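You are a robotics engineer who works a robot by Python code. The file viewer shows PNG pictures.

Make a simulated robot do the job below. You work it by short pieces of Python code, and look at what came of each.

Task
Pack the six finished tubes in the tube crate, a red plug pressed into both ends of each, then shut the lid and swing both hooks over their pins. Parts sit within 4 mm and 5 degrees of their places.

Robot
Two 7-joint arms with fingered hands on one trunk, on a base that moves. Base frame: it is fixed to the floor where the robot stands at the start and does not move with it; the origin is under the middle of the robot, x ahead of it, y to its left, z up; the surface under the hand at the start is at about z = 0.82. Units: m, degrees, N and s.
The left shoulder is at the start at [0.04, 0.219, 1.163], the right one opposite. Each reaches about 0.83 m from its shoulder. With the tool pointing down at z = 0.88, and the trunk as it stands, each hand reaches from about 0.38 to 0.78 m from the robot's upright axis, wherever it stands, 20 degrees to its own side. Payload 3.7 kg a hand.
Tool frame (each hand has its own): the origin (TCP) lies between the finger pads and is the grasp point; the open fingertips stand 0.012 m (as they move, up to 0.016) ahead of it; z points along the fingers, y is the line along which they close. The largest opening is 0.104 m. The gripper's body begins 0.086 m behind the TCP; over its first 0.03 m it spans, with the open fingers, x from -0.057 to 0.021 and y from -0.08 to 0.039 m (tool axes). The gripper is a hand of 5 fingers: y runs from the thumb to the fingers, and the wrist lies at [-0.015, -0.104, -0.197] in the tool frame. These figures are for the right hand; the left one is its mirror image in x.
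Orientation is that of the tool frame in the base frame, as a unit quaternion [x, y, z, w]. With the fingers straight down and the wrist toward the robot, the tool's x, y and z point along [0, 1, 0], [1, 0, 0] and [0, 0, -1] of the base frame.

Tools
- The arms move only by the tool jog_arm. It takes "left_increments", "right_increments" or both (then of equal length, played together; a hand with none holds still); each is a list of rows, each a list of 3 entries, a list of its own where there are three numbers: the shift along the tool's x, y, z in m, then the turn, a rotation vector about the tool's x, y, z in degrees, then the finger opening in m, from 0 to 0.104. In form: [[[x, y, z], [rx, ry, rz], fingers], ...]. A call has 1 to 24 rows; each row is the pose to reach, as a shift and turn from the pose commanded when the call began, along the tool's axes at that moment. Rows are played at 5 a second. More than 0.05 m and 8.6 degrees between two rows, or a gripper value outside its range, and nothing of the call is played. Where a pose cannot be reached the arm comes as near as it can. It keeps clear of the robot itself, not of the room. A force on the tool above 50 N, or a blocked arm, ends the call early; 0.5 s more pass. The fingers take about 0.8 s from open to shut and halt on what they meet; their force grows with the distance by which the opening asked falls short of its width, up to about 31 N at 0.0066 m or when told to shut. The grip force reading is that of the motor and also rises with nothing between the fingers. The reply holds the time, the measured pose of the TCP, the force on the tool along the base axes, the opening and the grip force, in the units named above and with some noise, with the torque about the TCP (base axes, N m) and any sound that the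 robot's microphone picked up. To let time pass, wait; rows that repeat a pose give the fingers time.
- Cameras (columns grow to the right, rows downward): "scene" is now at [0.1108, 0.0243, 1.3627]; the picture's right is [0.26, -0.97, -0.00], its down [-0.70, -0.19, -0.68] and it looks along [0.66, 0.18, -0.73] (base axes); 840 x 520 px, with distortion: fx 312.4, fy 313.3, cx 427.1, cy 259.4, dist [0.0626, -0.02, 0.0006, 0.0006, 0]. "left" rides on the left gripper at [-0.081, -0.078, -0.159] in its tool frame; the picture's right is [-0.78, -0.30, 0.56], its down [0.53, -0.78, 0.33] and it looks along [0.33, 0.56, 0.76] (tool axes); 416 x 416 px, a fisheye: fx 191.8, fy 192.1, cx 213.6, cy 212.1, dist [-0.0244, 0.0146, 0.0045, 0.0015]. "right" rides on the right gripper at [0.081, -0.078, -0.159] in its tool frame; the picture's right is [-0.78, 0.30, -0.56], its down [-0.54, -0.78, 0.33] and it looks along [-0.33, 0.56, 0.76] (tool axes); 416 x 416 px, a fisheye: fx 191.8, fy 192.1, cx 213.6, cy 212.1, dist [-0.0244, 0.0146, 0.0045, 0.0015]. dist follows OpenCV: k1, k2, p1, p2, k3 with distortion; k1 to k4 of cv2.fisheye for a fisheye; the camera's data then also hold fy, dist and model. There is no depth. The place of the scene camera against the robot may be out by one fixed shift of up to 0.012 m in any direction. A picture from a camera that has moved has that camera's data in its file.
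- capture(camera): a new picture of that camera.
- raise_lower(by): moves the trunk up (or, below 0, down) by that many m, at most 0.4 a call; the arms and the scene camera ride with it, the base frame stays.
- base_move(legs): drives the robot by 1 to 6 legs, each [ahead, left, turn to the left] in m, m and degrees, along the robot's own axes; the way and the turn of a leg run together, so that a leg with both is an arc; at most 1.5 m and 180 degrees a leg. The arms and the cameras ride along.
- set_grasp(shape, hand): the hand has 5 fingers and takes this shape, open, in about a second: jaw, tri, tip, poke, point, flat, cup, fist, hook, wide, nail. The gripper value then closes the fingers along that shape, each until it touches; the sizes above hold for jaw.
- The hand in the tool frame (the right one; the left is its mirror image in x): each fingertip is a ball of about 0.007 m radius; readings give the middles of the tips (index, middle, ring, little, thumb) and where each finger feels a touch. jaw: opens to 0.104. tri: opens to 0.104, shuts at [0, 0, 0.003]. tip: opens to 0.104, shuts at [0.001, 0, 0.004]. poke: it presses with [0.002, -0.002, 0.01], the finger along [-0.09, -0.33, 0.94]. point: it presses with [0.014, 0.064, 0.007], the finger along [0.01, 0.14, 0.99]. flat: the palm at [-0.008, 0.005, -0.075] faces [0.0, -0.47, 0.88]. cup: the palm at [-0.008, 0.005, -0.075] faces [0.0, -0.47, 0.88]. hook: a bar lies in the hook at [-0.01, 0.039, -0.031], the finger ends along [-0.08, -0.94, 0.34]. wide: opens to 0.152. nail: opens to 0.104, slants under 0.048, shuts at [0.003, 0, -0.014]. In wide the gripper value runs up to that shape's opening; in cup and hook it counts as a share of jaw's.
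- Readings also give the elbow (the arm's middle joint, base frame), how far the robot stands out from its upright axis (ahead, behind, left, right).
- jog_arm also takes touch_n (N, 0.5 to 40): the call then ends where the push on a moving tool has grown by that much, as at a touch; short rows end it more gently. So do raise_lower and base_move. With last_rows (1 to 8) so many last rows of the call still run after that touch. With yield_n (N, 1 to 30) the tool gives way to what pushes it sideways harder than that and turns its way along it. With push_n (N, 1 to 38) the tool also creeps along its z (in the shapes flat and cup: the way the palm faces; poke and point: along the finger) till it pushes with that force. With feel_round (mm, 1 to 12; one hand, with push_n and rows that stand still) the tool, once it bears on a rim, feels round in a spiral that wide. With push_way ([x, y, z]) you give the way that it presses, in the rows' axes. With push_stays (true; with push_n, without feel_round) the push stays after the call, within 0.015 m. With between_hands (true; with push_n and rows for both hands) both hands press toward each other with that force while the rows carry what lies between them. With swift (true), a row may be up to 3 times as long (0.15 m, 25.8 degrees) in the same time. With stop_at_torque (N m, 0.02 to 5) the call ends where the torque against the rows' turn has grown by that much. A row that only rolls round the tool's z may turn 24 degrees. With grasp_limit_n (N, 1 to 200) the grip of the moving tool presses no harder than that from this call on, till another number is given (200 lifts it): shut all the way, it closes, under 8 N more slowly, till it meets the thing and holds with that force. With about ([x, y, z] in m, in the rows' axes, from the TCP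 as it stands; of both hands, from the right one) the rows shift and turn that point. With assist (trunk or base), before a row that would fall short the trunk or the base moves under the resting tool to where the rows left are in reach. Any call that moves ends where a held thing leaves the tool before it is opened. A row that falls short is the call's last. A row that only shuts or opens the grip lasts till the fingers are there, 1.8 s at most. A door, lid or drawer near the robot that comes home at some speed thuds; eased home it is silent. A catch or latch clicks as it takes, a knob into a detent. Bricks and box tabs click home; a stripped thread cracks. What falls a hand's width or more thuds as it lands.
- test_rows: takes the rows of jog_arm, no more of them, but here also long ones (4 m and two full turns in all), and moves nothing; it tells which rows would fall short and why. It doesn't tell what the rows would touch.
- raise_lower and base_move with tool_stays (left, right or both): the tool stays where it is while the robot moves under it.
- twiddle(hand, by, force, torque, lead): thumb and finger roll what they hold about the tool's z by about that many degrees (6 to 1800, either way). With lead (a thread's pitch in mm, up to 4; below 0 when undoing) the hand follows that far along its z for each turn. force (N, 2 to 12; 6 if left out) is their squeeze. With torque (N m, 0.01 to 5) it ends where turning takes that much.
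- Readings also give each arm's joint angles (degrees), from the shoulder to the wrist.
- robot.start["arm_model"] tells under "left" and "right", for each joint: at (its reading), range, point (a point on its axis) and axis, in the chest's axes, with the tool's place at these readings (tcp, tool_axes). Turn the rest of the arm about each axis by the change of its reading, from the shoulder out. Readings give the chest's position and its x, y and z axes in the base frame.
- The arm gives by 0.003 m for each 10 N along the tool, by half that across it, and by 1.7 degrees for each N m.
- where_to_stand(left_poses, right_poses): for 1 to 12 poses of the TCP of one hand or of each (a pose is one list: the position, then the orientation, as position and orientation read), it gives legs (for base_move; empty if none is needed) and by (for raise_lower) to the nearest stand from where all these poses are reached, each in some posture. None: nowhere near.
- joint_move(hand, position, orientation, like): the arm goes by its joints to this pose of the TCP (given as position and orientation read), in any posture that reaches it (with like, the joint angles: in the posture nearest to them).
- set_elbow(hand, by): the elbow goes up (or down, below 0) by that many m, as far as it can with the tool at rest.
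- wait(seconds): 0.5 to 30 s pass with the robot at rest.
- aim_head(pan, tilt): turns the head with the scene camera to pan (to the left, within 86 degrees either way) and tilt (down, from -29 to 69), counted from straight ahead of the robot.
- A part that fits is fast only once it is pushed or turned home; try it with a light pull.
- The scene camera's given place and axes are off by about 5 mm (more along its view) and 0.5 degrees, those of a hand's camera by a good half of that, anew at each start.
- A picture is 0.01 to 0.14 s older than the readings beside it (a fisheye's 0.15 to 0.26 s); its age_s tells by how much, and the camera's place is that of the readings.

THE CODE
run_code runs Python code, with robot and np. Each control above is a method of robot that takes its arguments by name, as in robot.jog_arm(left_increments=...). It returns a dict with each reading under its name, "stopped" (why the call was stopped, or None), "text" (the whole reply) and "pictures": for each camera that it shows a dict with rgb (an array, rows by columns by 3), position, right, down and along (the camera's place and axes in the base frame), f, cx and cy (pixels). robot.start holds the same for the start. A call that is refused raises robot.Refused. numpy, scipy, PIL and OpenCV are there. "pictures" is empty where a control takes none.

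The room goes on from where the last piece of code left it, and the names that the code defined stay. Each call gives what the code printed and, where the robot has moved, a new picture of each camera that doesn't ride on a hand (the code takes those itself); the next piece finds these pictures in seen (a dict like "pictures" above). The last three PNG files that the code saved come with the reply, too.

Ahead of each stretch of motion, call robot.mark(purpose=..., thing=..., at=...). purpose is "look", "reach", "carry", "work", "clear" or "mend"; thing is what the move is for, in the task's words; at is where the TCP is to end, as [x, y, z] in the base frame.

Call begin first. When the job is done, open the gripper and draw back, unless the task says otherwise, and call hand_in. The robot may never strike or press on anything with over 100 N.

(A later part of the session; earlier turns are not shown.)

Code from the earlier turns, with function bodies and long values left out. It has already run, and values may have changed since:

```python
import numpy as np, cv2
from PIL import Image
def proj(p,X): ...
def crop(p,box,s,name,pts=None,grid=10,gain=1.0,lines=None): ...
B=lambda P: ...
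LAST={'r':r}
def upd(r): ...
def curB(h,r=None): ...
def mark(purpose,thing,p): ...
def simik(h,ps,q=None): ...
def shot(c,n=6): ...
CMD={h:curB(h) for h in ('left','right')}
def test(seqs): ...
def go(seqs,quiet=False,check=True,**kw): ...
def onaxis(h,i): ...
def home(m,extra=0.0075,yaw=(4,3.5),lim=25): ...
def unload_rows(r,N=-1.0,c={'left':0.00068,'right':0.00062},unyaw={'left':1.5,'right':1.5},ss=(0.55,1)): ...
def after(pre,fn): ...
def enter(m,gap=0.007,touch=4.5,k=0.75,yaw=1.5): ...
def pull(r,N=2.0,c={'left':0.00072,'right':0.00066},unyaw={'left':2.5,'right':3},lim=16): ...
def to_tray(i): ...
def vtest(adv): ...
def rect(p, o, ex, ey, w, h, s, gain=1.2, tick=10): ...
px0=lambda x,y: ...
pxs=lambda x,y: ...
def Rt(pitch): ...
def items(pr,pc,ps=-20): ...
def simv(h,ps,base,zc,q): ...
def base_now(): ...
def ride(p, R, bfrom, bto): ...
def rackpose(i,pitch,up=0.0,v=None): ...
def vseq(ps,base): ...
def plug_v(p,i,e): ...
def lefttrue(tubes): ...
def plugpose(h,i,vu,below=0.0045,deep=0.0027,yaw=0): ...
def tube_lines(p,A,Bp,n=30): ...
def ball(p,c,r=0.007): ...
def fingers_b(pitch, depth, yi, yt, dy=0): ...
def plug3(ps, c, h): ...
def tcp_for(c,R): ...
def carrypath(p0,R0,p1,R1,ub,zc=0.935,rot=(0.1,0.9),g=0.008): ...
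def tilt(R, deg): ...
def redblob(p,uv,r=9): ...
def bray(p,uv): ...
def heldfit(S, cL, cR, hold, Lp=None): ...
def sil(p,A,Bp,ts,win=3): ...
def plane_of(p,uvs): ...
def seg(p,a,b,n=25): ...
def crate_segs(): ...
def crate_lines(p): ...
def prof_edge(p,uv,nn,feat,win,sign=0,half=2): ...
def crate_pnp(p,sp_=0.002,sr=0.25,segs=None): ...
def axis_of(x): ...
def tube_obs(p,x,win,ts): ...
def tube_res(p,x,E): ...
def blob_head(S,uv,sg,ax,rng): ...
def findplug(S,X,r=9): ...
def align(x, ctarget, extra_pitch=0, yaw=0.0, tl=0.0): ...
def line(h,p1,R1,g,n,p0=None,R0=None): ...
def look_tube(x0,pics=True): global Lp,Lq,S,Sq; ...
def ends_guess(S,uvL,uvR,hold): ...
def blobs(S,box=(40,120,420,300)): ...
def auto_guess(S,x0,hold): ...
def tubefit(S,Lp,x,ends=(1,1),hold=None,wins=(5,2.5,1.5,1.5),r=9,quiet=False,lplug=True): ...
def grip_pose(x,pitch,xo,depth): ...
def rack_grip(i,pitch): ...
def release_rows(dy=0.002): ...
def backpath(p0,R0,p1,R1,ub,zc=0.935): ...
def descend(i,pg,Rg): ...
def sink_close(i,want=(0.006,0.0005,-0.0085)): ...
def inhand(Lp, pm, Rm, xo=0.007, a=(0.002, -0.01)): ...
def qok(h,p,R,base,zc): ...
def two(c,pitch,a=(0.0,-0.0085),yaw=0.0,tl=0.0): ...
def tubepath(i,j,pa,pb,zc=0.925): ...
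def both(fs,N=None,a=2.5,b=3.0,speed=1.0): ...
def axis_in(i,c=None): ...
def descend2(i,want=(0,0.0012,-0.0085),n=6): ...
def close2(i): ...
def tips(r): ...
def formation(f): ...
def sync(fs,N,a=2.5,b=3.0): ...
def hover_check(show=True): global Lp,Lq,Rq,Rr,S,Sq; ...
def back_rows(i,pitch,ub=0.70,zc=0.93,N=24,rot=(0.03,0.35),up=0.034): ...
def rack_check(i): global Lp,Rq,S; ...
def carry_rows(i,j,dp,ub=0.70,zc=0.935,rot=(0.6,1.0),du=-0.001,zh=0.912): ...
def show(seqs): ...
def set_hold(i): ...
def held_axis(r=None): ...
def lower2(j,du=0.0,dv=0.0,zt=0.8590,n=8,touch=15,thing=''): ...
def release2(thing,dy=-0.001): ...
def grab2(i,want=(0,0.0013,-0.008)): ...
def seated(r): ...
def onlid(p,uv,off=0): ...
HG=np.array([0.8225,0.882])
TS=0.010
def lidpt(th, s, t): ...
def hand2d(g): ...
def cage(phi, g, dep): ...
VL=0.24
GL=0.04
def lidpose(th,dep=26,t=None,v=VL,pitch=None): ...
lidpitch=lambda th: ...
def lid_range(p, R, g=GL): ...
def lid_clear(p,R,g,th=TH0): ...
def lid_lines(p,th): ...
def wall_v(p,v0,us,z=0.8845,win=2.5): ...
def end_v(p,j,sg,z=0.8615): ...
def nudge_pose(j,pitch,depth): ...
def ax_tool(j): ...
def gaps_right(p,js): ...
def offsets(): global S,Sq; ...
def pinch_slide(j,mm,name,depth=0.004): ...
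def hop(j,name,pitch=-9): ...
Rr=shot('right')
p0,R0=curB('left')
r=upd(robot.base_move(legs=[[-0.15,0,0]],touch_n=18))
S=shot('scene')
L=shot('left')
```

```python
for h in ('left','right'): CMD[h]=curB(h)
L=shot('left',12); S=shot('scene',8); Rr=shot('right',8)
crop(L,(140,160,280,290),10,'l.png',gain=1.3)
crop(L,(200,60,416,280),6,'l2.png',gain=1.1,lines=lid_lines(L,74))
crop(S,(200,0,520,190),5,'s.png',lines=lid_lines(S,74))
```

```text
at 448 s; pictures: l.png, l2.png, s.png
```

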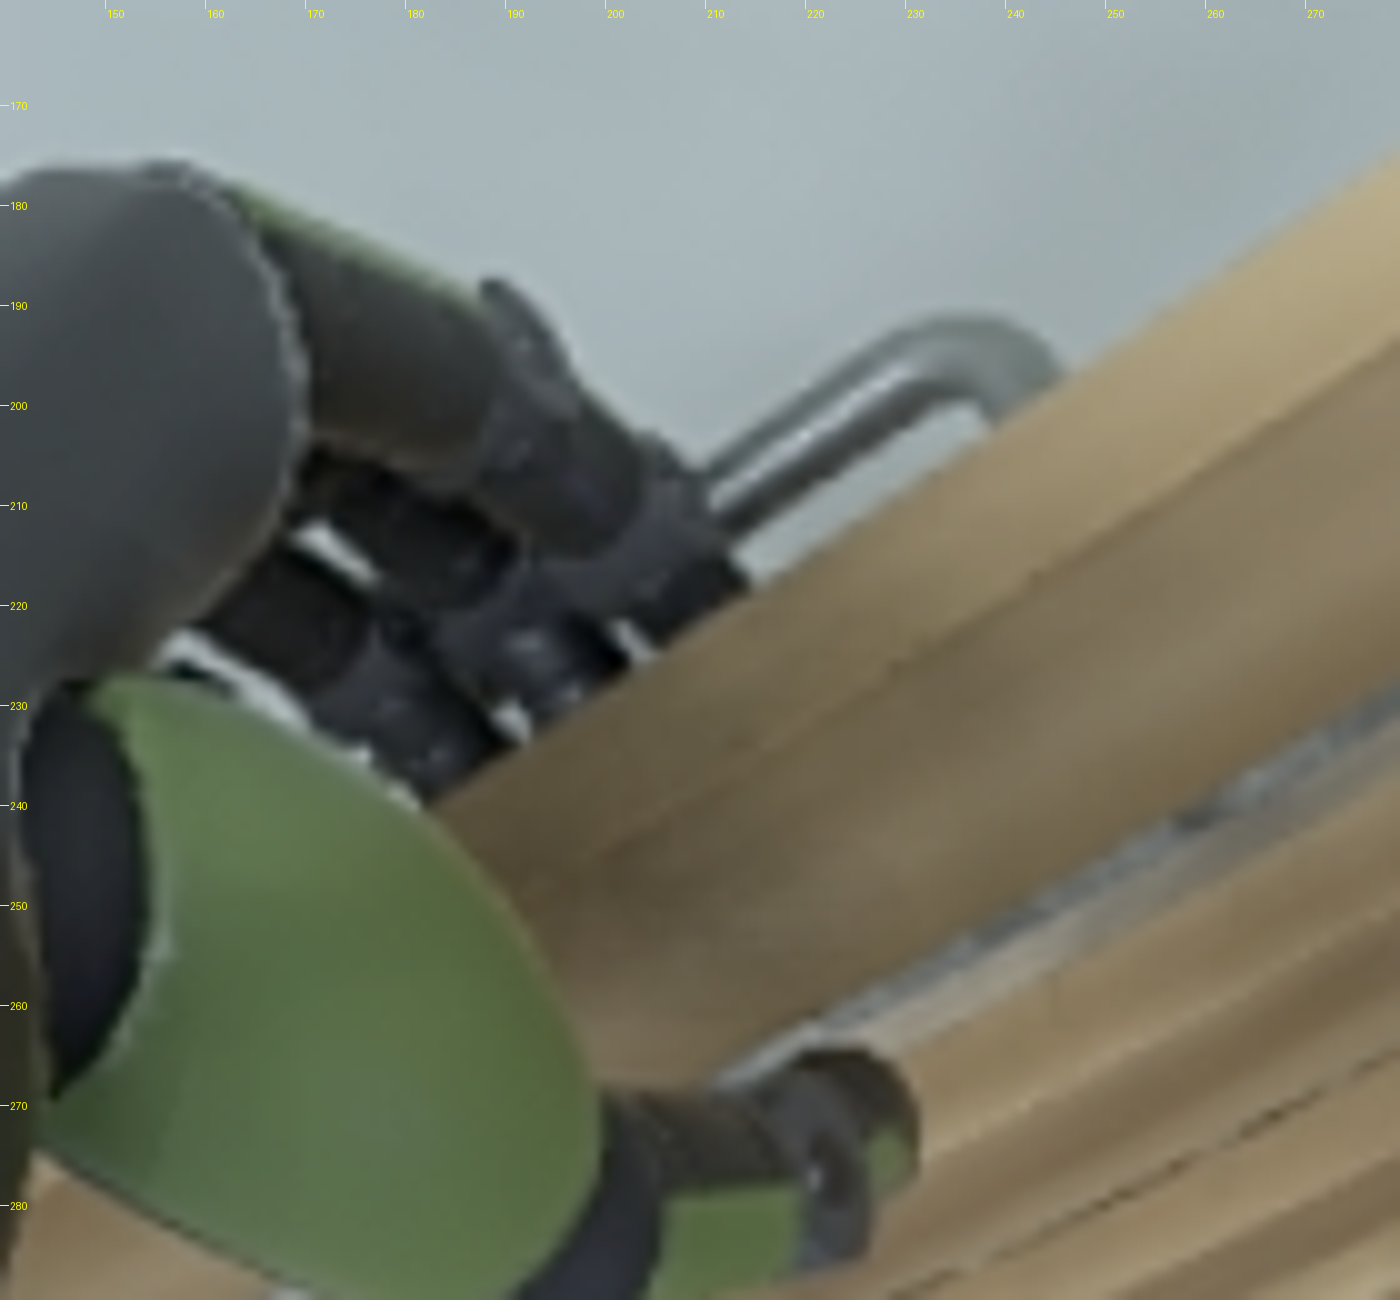

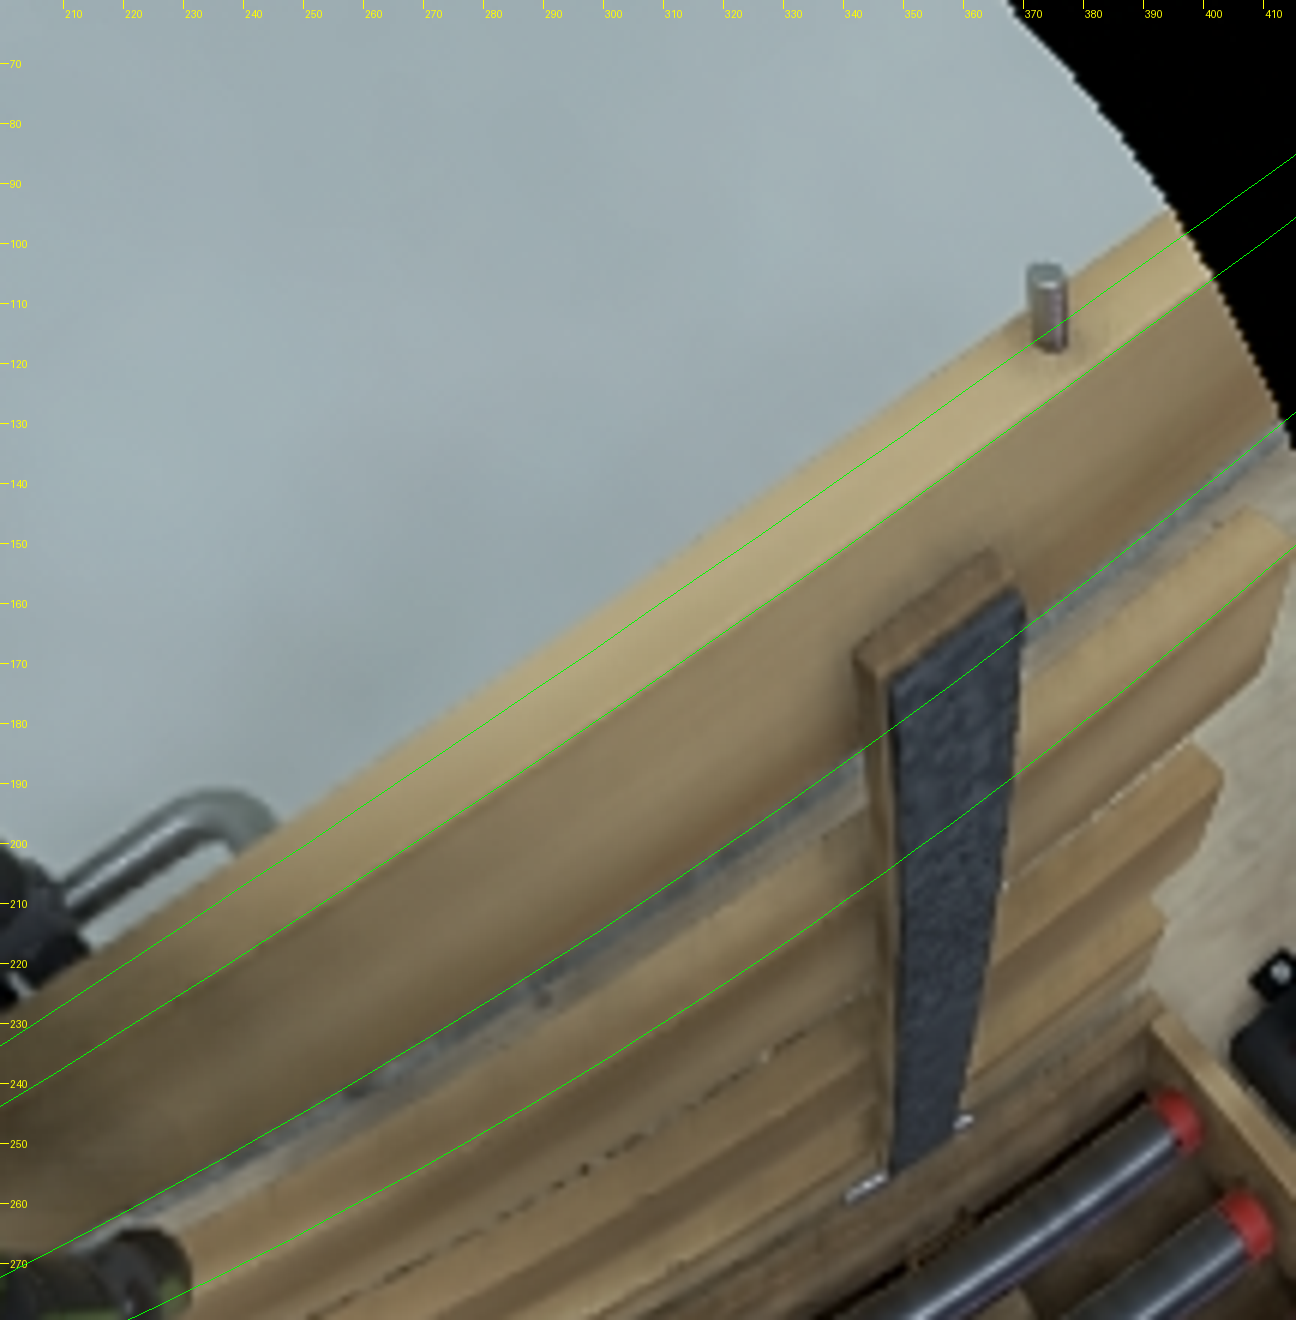

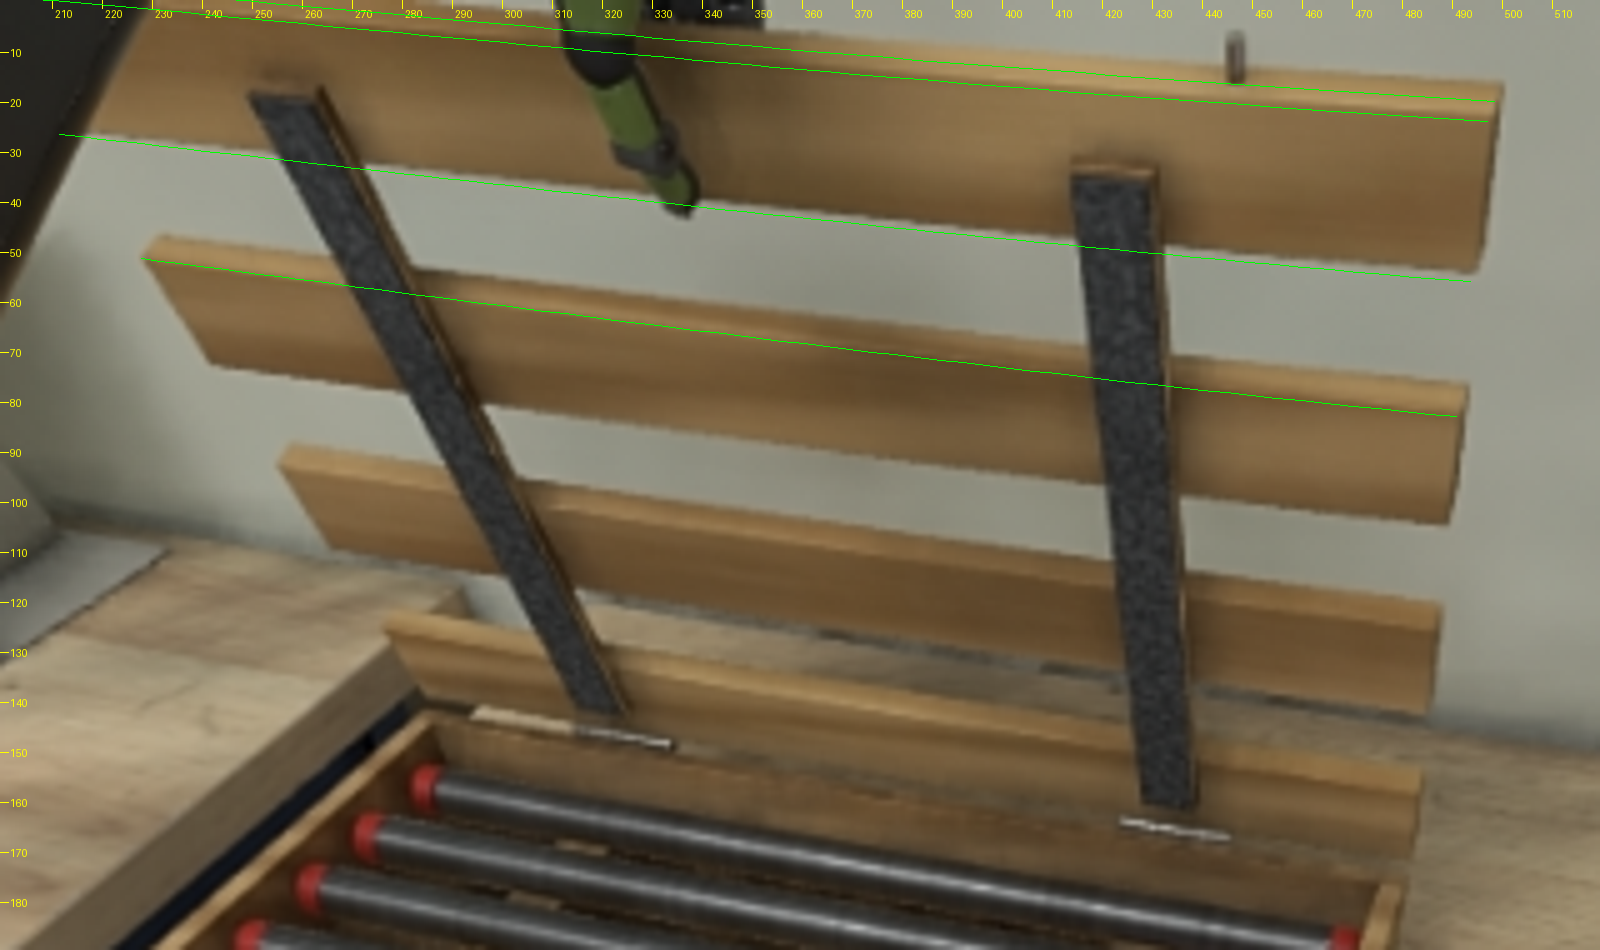

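```python
print(TS, HG, GL, VL)
p,R=curB('left')
def lidco(X,th):
    o=lidpt(th,0,0); e=(lidpt(th,0.1,0)-o)*10; n=(lidpt(th,0,0.1)-o)*10; d=np.array([X[0],X[-1]])-o
    return np.array([d@e,d@n])*1000
c=p+R@np.array([0.0111,0.0387,0.0021]); print('contact',lidco(c,74),'TCP',lidco(p,74))
for t in LAST['r']['left_fingertips']: print(lidco(p+R@np.array(t),74))
```

```text
0.01 [0.8225 0.882 ] 0.04 0.24
contact [21.9909 44.8162] TCP [24.6301  6.2255]
[25.7542 33.6017]
[25.1653 32.8103]
[21.05   33.7107]
[ 8.8688 34.7509]
[ 31.3643 -21.7675]
at 448 s; pictures: none, as the robot has not moved
```

```python
TS=0.015
# handle bar from the picture: rays of its two edges, in lid coordinates
for uv in [(218,200.3),(221.5,207.0),(226,194.8),(229.5,201.5)]:
    o,d=bray(L,uv); a=lidco(o,74); b=lidco(o+d*0.2,74); k=(25-a[0])/(b[0]-a[0]); print(uv,'t at s=25:',a[1]+k*(b[1]-a[1]),'v',(o+d*0.2*k)[1])
o,d=bray(L,(242.5,199.5)); a=lidco(o,74); b=lidco(o+d*0.2,74); k=(25-a[0])/(b[0]-a[0]); print('leg',a[1]+k*(b[1]-a[1]),(o+d*0.2*k)[1])
HB=np.array([25.,49.,4.])
def hand2(g):
    f=g*500+7; k=np.clip((g-0.04)/0.064,0,1); a=9-6*k; b=7-8*k
    F=[((f,4),(f+a,-11-2*k),7,8.5),((f+a,-11-2*k),(f+a+10-8*k,-35),8.5,9.5),((f,4),(f+a+2,-5),7,8),((f+1,0),(f+a+2,-13),7,8),((f+2-4*k,-12-7*k),(f+9-9*k,-26-7*k),6.5,7.5)]
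    T=[((-f-1.2,3),(-f-1.2-b,-17),7,9.5),((-f-1.2-b,-17),(-f-1.2-b-10+16*k,-42),9.5,11)]
    pts=lambda L:np.array([[a[0]+(b[0]-a[0])*t,a[1]+(b[1]-a[1])*t,r0+(r1-r0)*t] for a,b,r0,r1 in L for t in np.linspace(0,1,15)])
    return pts(F),pts(T)
def inlid(P,phi,o):
    a=np.radians(phi); return np.c_[o[0]-P[:,0]*np.sin(a)+P[:,1]*np.cos(a),o[1]+P[:,0]*np.cos(a)+P[:,1]*np.sin(a),P[:,2]]
def dslat(Q): return (np.hypot(np.maximum(np.maximum(-Q[:,0],Q[:,0]-48),0),np.maximum(np.maximum(-Q[:,1],Q[:,1]-15),0))-Q[:,2]).min()
def dbar(Q): return (np.hypot(Q[:,0]-HB[0],Q[:,1]-HB[1])-Q[:,2]-HB[2]).min()
def thumbpose(th,pitch,g,sT,gap=0,v=VL):
    phi=th-90-pitch; F,T=hand2(g); Q=inlid(T,phi,(0,0)); s0=sT-Q[0,0]; Q[:,0]+=s0
    ds=np.maximum(-Q[:,0],0); k=ds<Q[:,2]; t0=-(Q[k,1]+np.sqrt(Q[k,2]**2-ds[k]**2)).max()-gap
    X=lidpt(th,s0/1000,t0/1000); Fq=inlid(F,phi,(s0,t0)); Tq=inlid(T,phi,(s0,t0)); tt=lidpt(th,Tq[0,0]/1000,Tq[0,1]/1000)
    return np.array([X[0],v,X[1]]),Rt(pitch),dict(phi=round(phi,1),fs=round(dslat(Fq),1),fb=round(dbar(Fq),1),tip=tt.round(4))
from scipy.interpolate import PchipInterpolator as PC
K=np.array([ # th, pitch, g, sT, gap
 [74,-22.7,0.040,31.3,14.5],[72,-28,0.040,25,9],[69.5,-34,0.040,20,0],[64,-40,0.056,19,0],[56,-45,0.076,20,0],[45,-50,0.078,21,0],[30,-56,0.078,21,0],[15,-60,0.078,20,0],[6,-62,0.078,17,0]])
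fK=PC(-K[:,0],K[:,1:])
for th in [74,73,72,71,70,69,67,64,60,56,50,45,35,25,15,10,6]:
    a=fK(-th); p,R,d=thumbpose(th,*a); print(th,a.round(3),p.round(4),d)
print(curB('left')[0])
```

```text
(218, 200.3) t at s=25: 56.96222889277945 v 0.22056040253830486
(221.5, 207.0) t at s=25: 45.37628097279841 v 0.21917480810534198
(226, 194.8) t at s=25: 56.808708235204165 v 0.20919415129113167
(229.5, 201.5) t at s=25: 45.40235612671816 v 0.20824721801428783
leg 37.416428592521356 0.19420351491185078
74 [-22.7    0.04  31.3   14.5 ] [0.7436 0.24   1.1886] {'phi': np.float64(6.7), 'fs': np.float64(11.4), 'fb': np.float64(-1.2), 'tip': array([0.7187, 1.1749])}
73 [-25.409   0.04   27.851  11.933] [0.7393 0.24   1.1919] {'phi': np.float64(8.4), 'fs': np.float64(13.8), 'fb': np.float64(1.2), 'tip': array([0.7151, 1.1771])}
72 [-28.     0.04  25.     9.  ] [0.7353 0.24   1.1947] {'phi': np.float64(10.0), 'fs': np.float64(16.2), 'fb': np.float64(2.5), 'tip': array([0.7119, 1.1788])}
71 [-30.643   0.04   22.441   4.715] [0.7326 0.24   1.1976] {'phi': np.float64(11.6), 'fs': np.float64(20.1), 'fb': np.float64(3.3), 'tip': array([0.7099, 1.1807])}
70 [-33.074   0.04   20.442   0.688] [0.7298 0.24   1.1998] {'phi': np.float64(13.1), 'fs': np.float64(24.0), 'fb': np.float64(5.3), 'tip': array([0.7078, 1.1819])}
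69 [-34.757   0.04   19.823   0.   ] [0.7246 0.24   1.1993] {'phi': np.float64(13.8), 'fs': np.float64(24.9), 'fb': np.float64(6.5), 'tip': array([0.703 , 1.1807])}
67 [-37.262   0.045  19.291   0.   ] [0.7152 0.24   1.1979] {'phi': np.float64(14.3), 'fs': np.float64(29.6), 'fb': np.float64(8.8), 'tip': array([0.6925, 1.1768])}
64 [-40.      0.056  19.      0.   ] [0.7029 0.24   1.1955] {'phi': np.float64(14.0), 'fs': np.float64(39.9), 'fb': np.float64(14.9), 'tip': array([0.6771, 1.1699])}
60 [-42.778   0.068  19.394   0.   ] [0.6866 0.24   1.1897] {'phi': np.float64(12.8), 'fs': np.float64(51.7), 'fb': np.float64(23.6), 'tip': array([0.6575, 1.1587])}
56 [-45.      0.076  20.      0.   ] [0.6695 0.24   1.1808] {'phi': np.float64(11.0), 'fs': np.float64(59.1), 'fb': np.float64(28.9), 'tip': array([0.639, 1.146])}
50 [-47.863   0.078  20.7     0.   ] [0.6421 0.24   1.1617] {'phi': np.float64(7.9), 'fs': np.float64(61.3), 'fb': np.float64(28.4), 'tip': array([0.6128, 1.1249])}
45 [-50.      0.078  21.      0.   ] [0.6207 0.24   1.1435] {'phi': np.float64(5.0), 'fs': np.float64(62.6), 'fb': np.float64(27.6), 'tip': array([0.5927, 1.1054])}
35 [-54.208   0.078  21.      0.   ] [0.5822 0.24   1.1017] {'phi': np.float64(-0.8), 'fs': np.float64(63.6), 'fb': np.float64(25.6), 'tip': array([0.557 , 1.0617])}
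25 [-57.481   0.078  20.871   0.   ] [0.5515 0.24   1.052 ] {'phi': np.float64(-7.5), 'fs': np.float64(60.1), 'fb': np.float64(23.3), 'tip': array([0.5287, 1.0106])}
15 [-60.      0.078  20.      0.   ] [0.5302 0.24   0.9975] {'phi': np.float64(-15.0), 'fs': np.float64(54.8), 'fb': np.float64(22.2), 'tip': array([0.5092, 0.9551])}
10 [-61.15    0.078  18.67    0.   ] [0.5227 0.24   0.9694] {'phi': np.float64(-18.9), 'fs': np.float64(51.8), 'fb': np.float64(20.9), 'tip': array([0.5026, 0.9266])}
6 [-62.      0.078  17.      0.   ] [0.518  0.24   0.9468] {'phi': np.float64(-22.0), 'fs': np.float64(49.5), 'fb': np.float64(20.3), 'tip': array([0.4985, 0.9037])}
[0.7435 0.2403 1.189 ]
at 448 s; pictures: none, as the robot has not moved
```

```python
HB=np.array([25.,51.,6.])
ths=[73.5,72.5,71.2,69.7,67.8,65.3,62.3,58.7,54.6,50.2,45.6,41,36.4,31.8,27.3,23,19.1,15.6,12.6,10.2,8.4,7.2,6.6]
seq=[]
for th in ths:
    a=fK(-th); p,R,d=thumbpose(th,*a); g=float(a[1]); 
    seq.append((p,R,g))
# keep the opening's steps clear of tiny changes
gs=[0.04,0.04,0.04,0.04,0.044,0.052,0.062,0.071,0.078]+[0.078]*14
seq=[]
for th,g in zip(ths,gs):
    a=fK(-th); p,R,d=thumbpose(th,a[0],g,a[2],a[3]); seq.append((p,R,g)); print(th,p.round(4),round(a[0],1),g,d['fb'],d['tip'])
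print(test({'left':seq}))
print(simik('left',seq).round(2)[::2])
LIDSEQ=seq
```

```text
73.5 [0.7414 0.24   1.1903] -24.1 0.04 -0.5 [0.7169 1.1761]
72.5 [0.7373 0.24   1.1934] -26.7 0.04 1.4 [0.7134 1.1781]
71.2 [0.7331 0.24   1.197 ] -30.1 0.04 2.1 [0.7102 1.1803]
69.7 [0.7285 0.24   1.1999] -33.7 0.04 4.2 [0.7067 1.1818]
67.8 [0.7192 0.24   1.1988] -36.3 0.044 6.0 [0.6967 1.1785]
65.3 [0.7084 0.24   1.1969] -38.9 0.052 9.7 [0.6837 1.1731]
62.3 [0.6961 0.24   1.1935] -41.3 0.062 15.8 [0.6686 1.1654]
58.7 [0.681 0.24  1.187] -43.5 0.071 21.8 [0.6514 1.1547]
54.6 [0.6635 0.24   1.1772] -45.7 0.078 26.6 [0.6327 1.1413]
50.2 [0.6432 0.24   1.1626] -47.8 0.078 25.1 [0.6137 1.1256]
45.6 [0.6233 0.24   1.1458] -49.7 0.078 23.8 [0.595  1.1078]
41 [0.6045 0.24   1.1278] -51.7 0.078 22.9 [0.5777 1.0889]
36.4 [0.5873 0.24   1.1081] -53.7 0.078 22.1 [0.5617 1.0684]
31.8 [0.5714 0.24   1.0865] -55.4 0.078 20.7 [0.547  1.0459]
27.3 [0.5578 0.24   1.0639] -56.8 0.078 19.7 [0.5344 1.0228]
23 [0.5465 0.24   1.0414] -58.0 0.078 19.3 [0.5241 0.9998]
19.1 [0.5378 0.24   1.0203] -59.0 0.078 19.2 [0.5161 0.9783]
15.6 [0.5312 0.24   1.0008] -59.9 0.078 18.4 [0.5101 0.9585]
12.6 [0.5264 0.24   0.984 ] -60.6 0.078 17.5 [0.5059 0.9414]
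10.2 [0.523  0.24   0.9706] -61.1 0.078 17.0 [0.5028 0.9278]
8.4 [0.5207 0.24   0.9604] -61.5 0.078 16.7 [0.5008 0.9175]
7.2 [0.5193 0.24   0.9536] -61.8 0.078 16.5 [0.4996 0.9106]
6.6 [0.5186 0.24   0.9502] -61.9 0.078 16.5 [0.499  0.9072]
every row is in reach
[[ 91.92  42.28 -54.97  58.04  58.79 -60.94  11.01   0.     0.31   0.28   1.18]
 [ 88.3   47.16 -53.98  67.51  56.07 -56.33  16.51   0.     0.3    0.31   1.17]
 [ 83.53  52.64 -52.69  77.5   51.8  -51.04  23.32   0.     0.27   0.33   1.15]
 [ 77.83  58.78 -51.05  87.81  46.48 -46.75  31.33   0.     0.24   0.35   1.14]
 [ 69.48  66.36 -48.64  99.17  38.29 -42.02  42.45   0.     0.2    0.37   1.13]
 [ 56.07  75.34 -44.65 110.63  22.98 -36.43  60.37   0.     0.15   0.39   1.12]
 [ 38.26  83.3  -39.3  118.76  -3.47 -33.52  87.71   0.     0.11   0.4    1.13]
 [ 24.31  88.61 -39.94 122.78 -32.32 -38.54 115.36   0.     0.09   0.4    1.15]
 [ 17.75  88.6  -44.91 122.71 -49.61 -45.91 128.42   0.     0.09   0.4    1.15]
 [ 13.34  85.79 -47.8  120.29 -59.81 -50.82 134.     0.     0.09   0.4    1.13]
 [ 10.45  83.15 -48.69 117.84 -65.47 -53.25 136.61   0.     0.09   0.4    1.11]
 [  8.79  81.77 -48.33 116.58 -67.79 -53.99 137.55   0.     0.09   0.4    1.11]]
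at 448 s; pictures: scene
```

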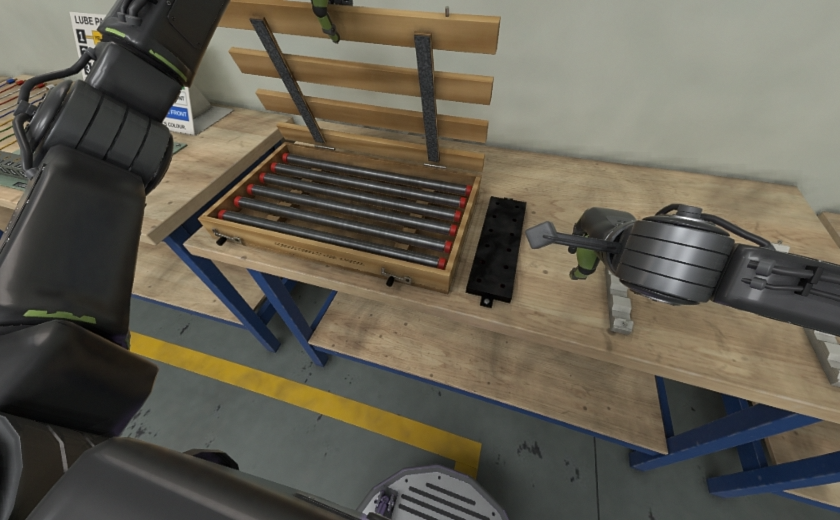

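```python
mark('work','lid',LIDSEQ[-1][0])
r=go({'left':LIDSEQ})
print(r['left_fingertips'],r.get('left_touch'))
L=shot('left',8); S=shot('scene',6)
crop(L,(0,0,416,416),3,'l.png',grid=0,lines=lid_lines(L,6.6))
crop(S,(150,100,550,340),4,'s.png',lines=lid_lines(S,6.6))
```

```text
L p[0.5183 0.2404 0.9478] F[-3.6  0.5 -4.8] T[ 0.04 -0.05 -0.02] gap 0.0789 gf 0.1 elbow[0.1  0.4  1.11] q[ 15  83 -55 117 -67 -55 138]
  t 453.1 chest z 1.1614 stopped: None ['left_touch: [-, -, -, -, [0.0, -0.0453, -0.0144]]', "left joints allow a turn about the tool's z of: [70.0, -160.0]"]
[[-0.0057, 0.0465, 0.0039], [0.0112, 0.0462, 0.0043], [0.0274, 0.0461, -0.0002], [0.0414, 0.047, -0.0145], [-0.0002, -0.0478, 0.0027]] [None, None, None, None, [0.0, -0.0453, -0.0144]]
at 453 s; pictures: scene, l.png, s.png
```

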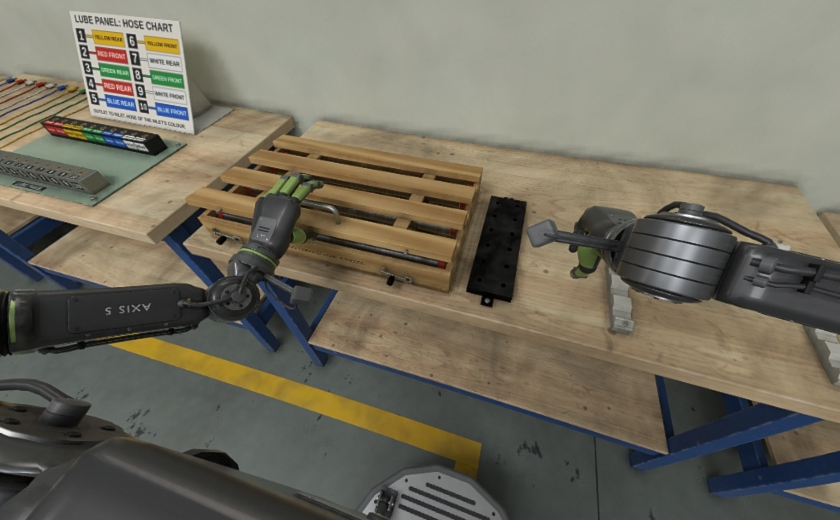

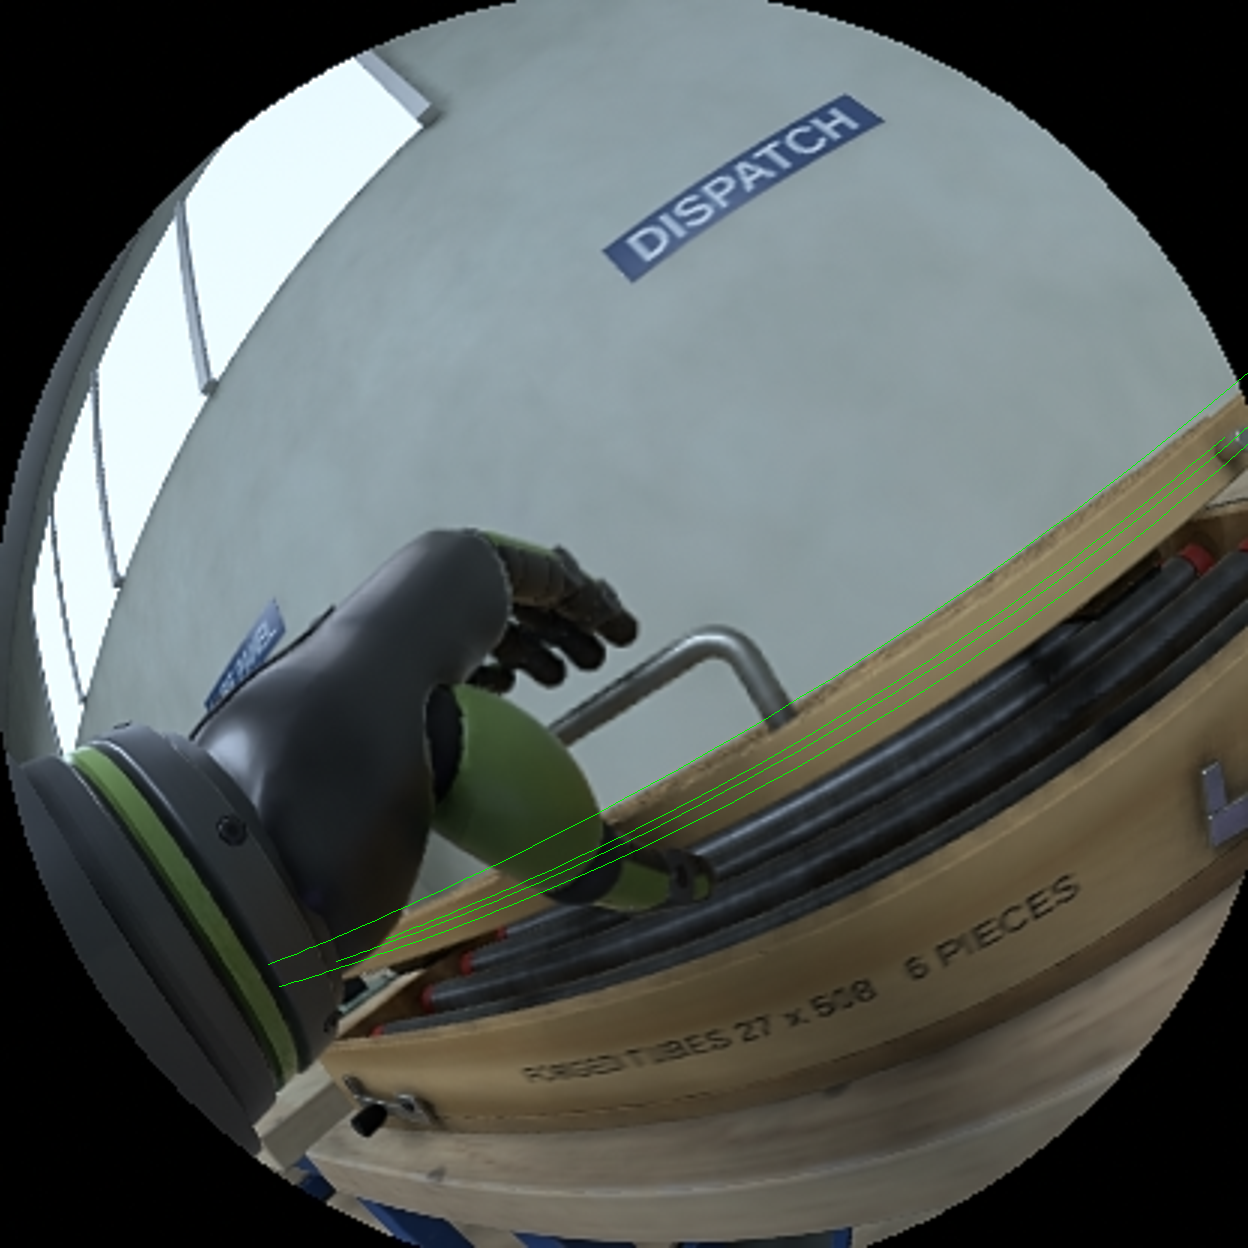

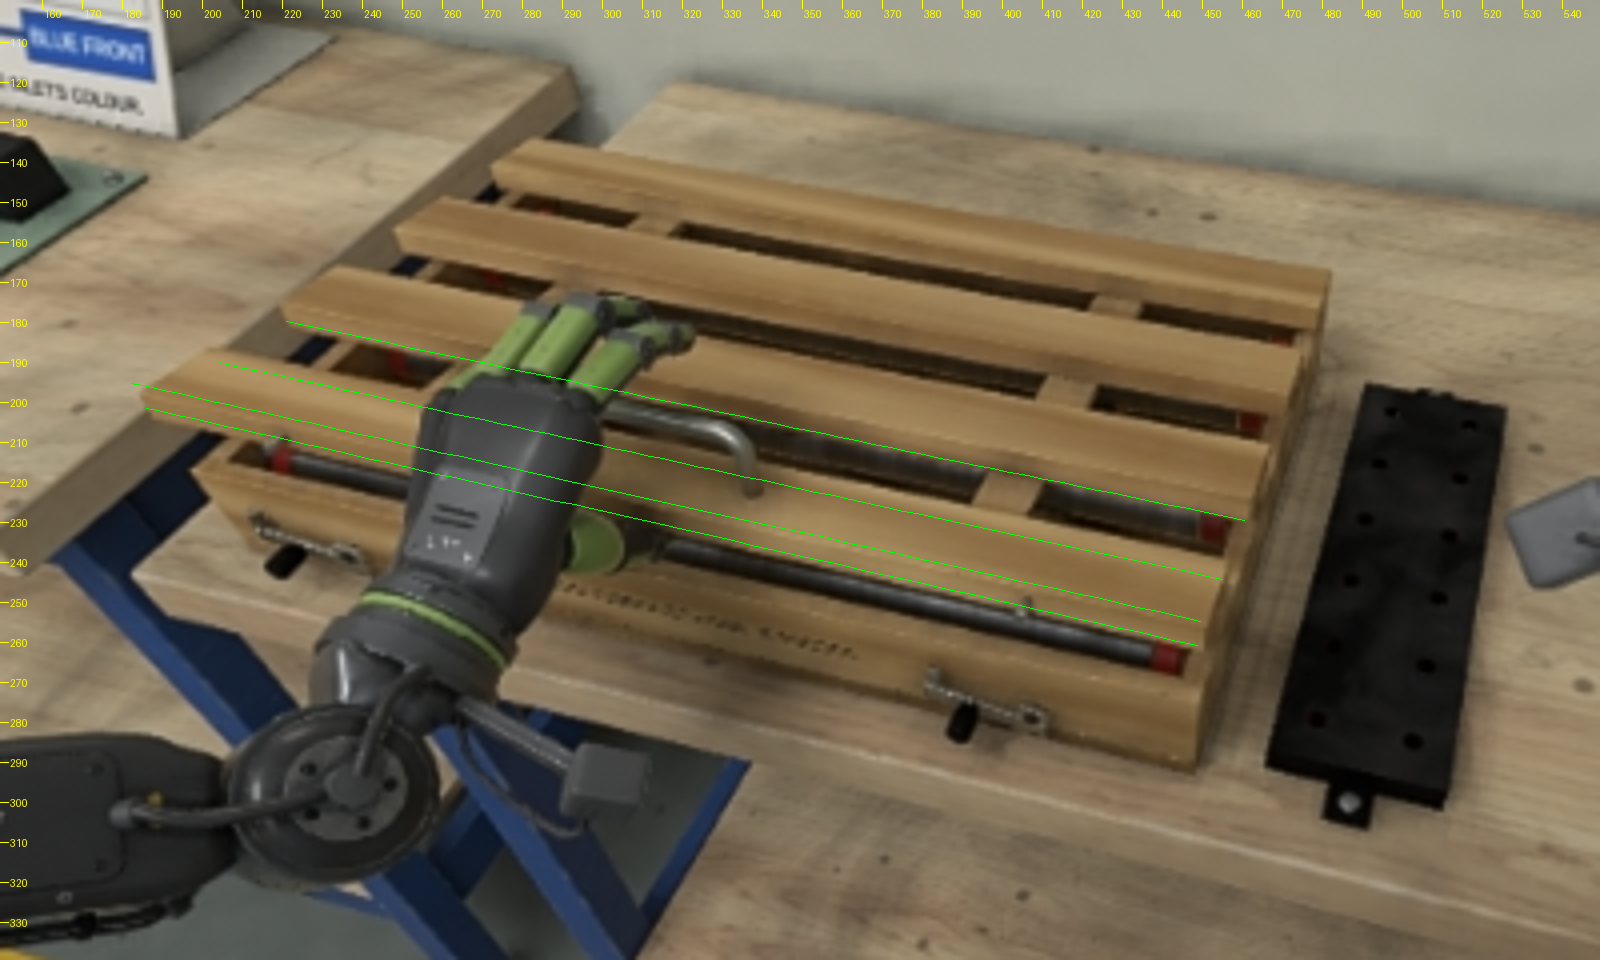

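```python
p,R=curB('left'); print('thumb',p+R@np.array(r['left_fingertips'][4]),'touch',p+R@np.array(r['left_touch'][4]))
L=shot('left',16); S=shot('scene',16); Rr=shot('right',12)
ln=lambda P:[seg(P,(0.481,-0.041,0.8845),(0.481,0.528,0.8845),80),seg(P,(0.481,-0.041,0.823),(0.481,0.528,0.823),80),seg(P,(0.446,-0.041,0.823),(0.446,0.528,0.823),80),seg(P,(0.481,0.528,0.823),(0.481,0.528,0.8845)),seg(P,(0.481,-0.041,0.823),(0.481,-0.041,0.8845))]
crop(L,(90,190,416,416),5,'l.png',gain=1.4,lines=ln(L),pts=proj(L,B(p+R@np.array(r['left_fingertips'][4]))))
crop(S,(365,235,425,295),20,'s.png',grid=5)
crop(Rr,(0,0,416,416),3,'r.png',grid=0,lines=ln(Rr))
```

```text
thumb [0.4981 0.24   0.9044] touch [0.4842 0.2402 0.9147]
at 453 s; pictures: l.png, s.png, r.png
```

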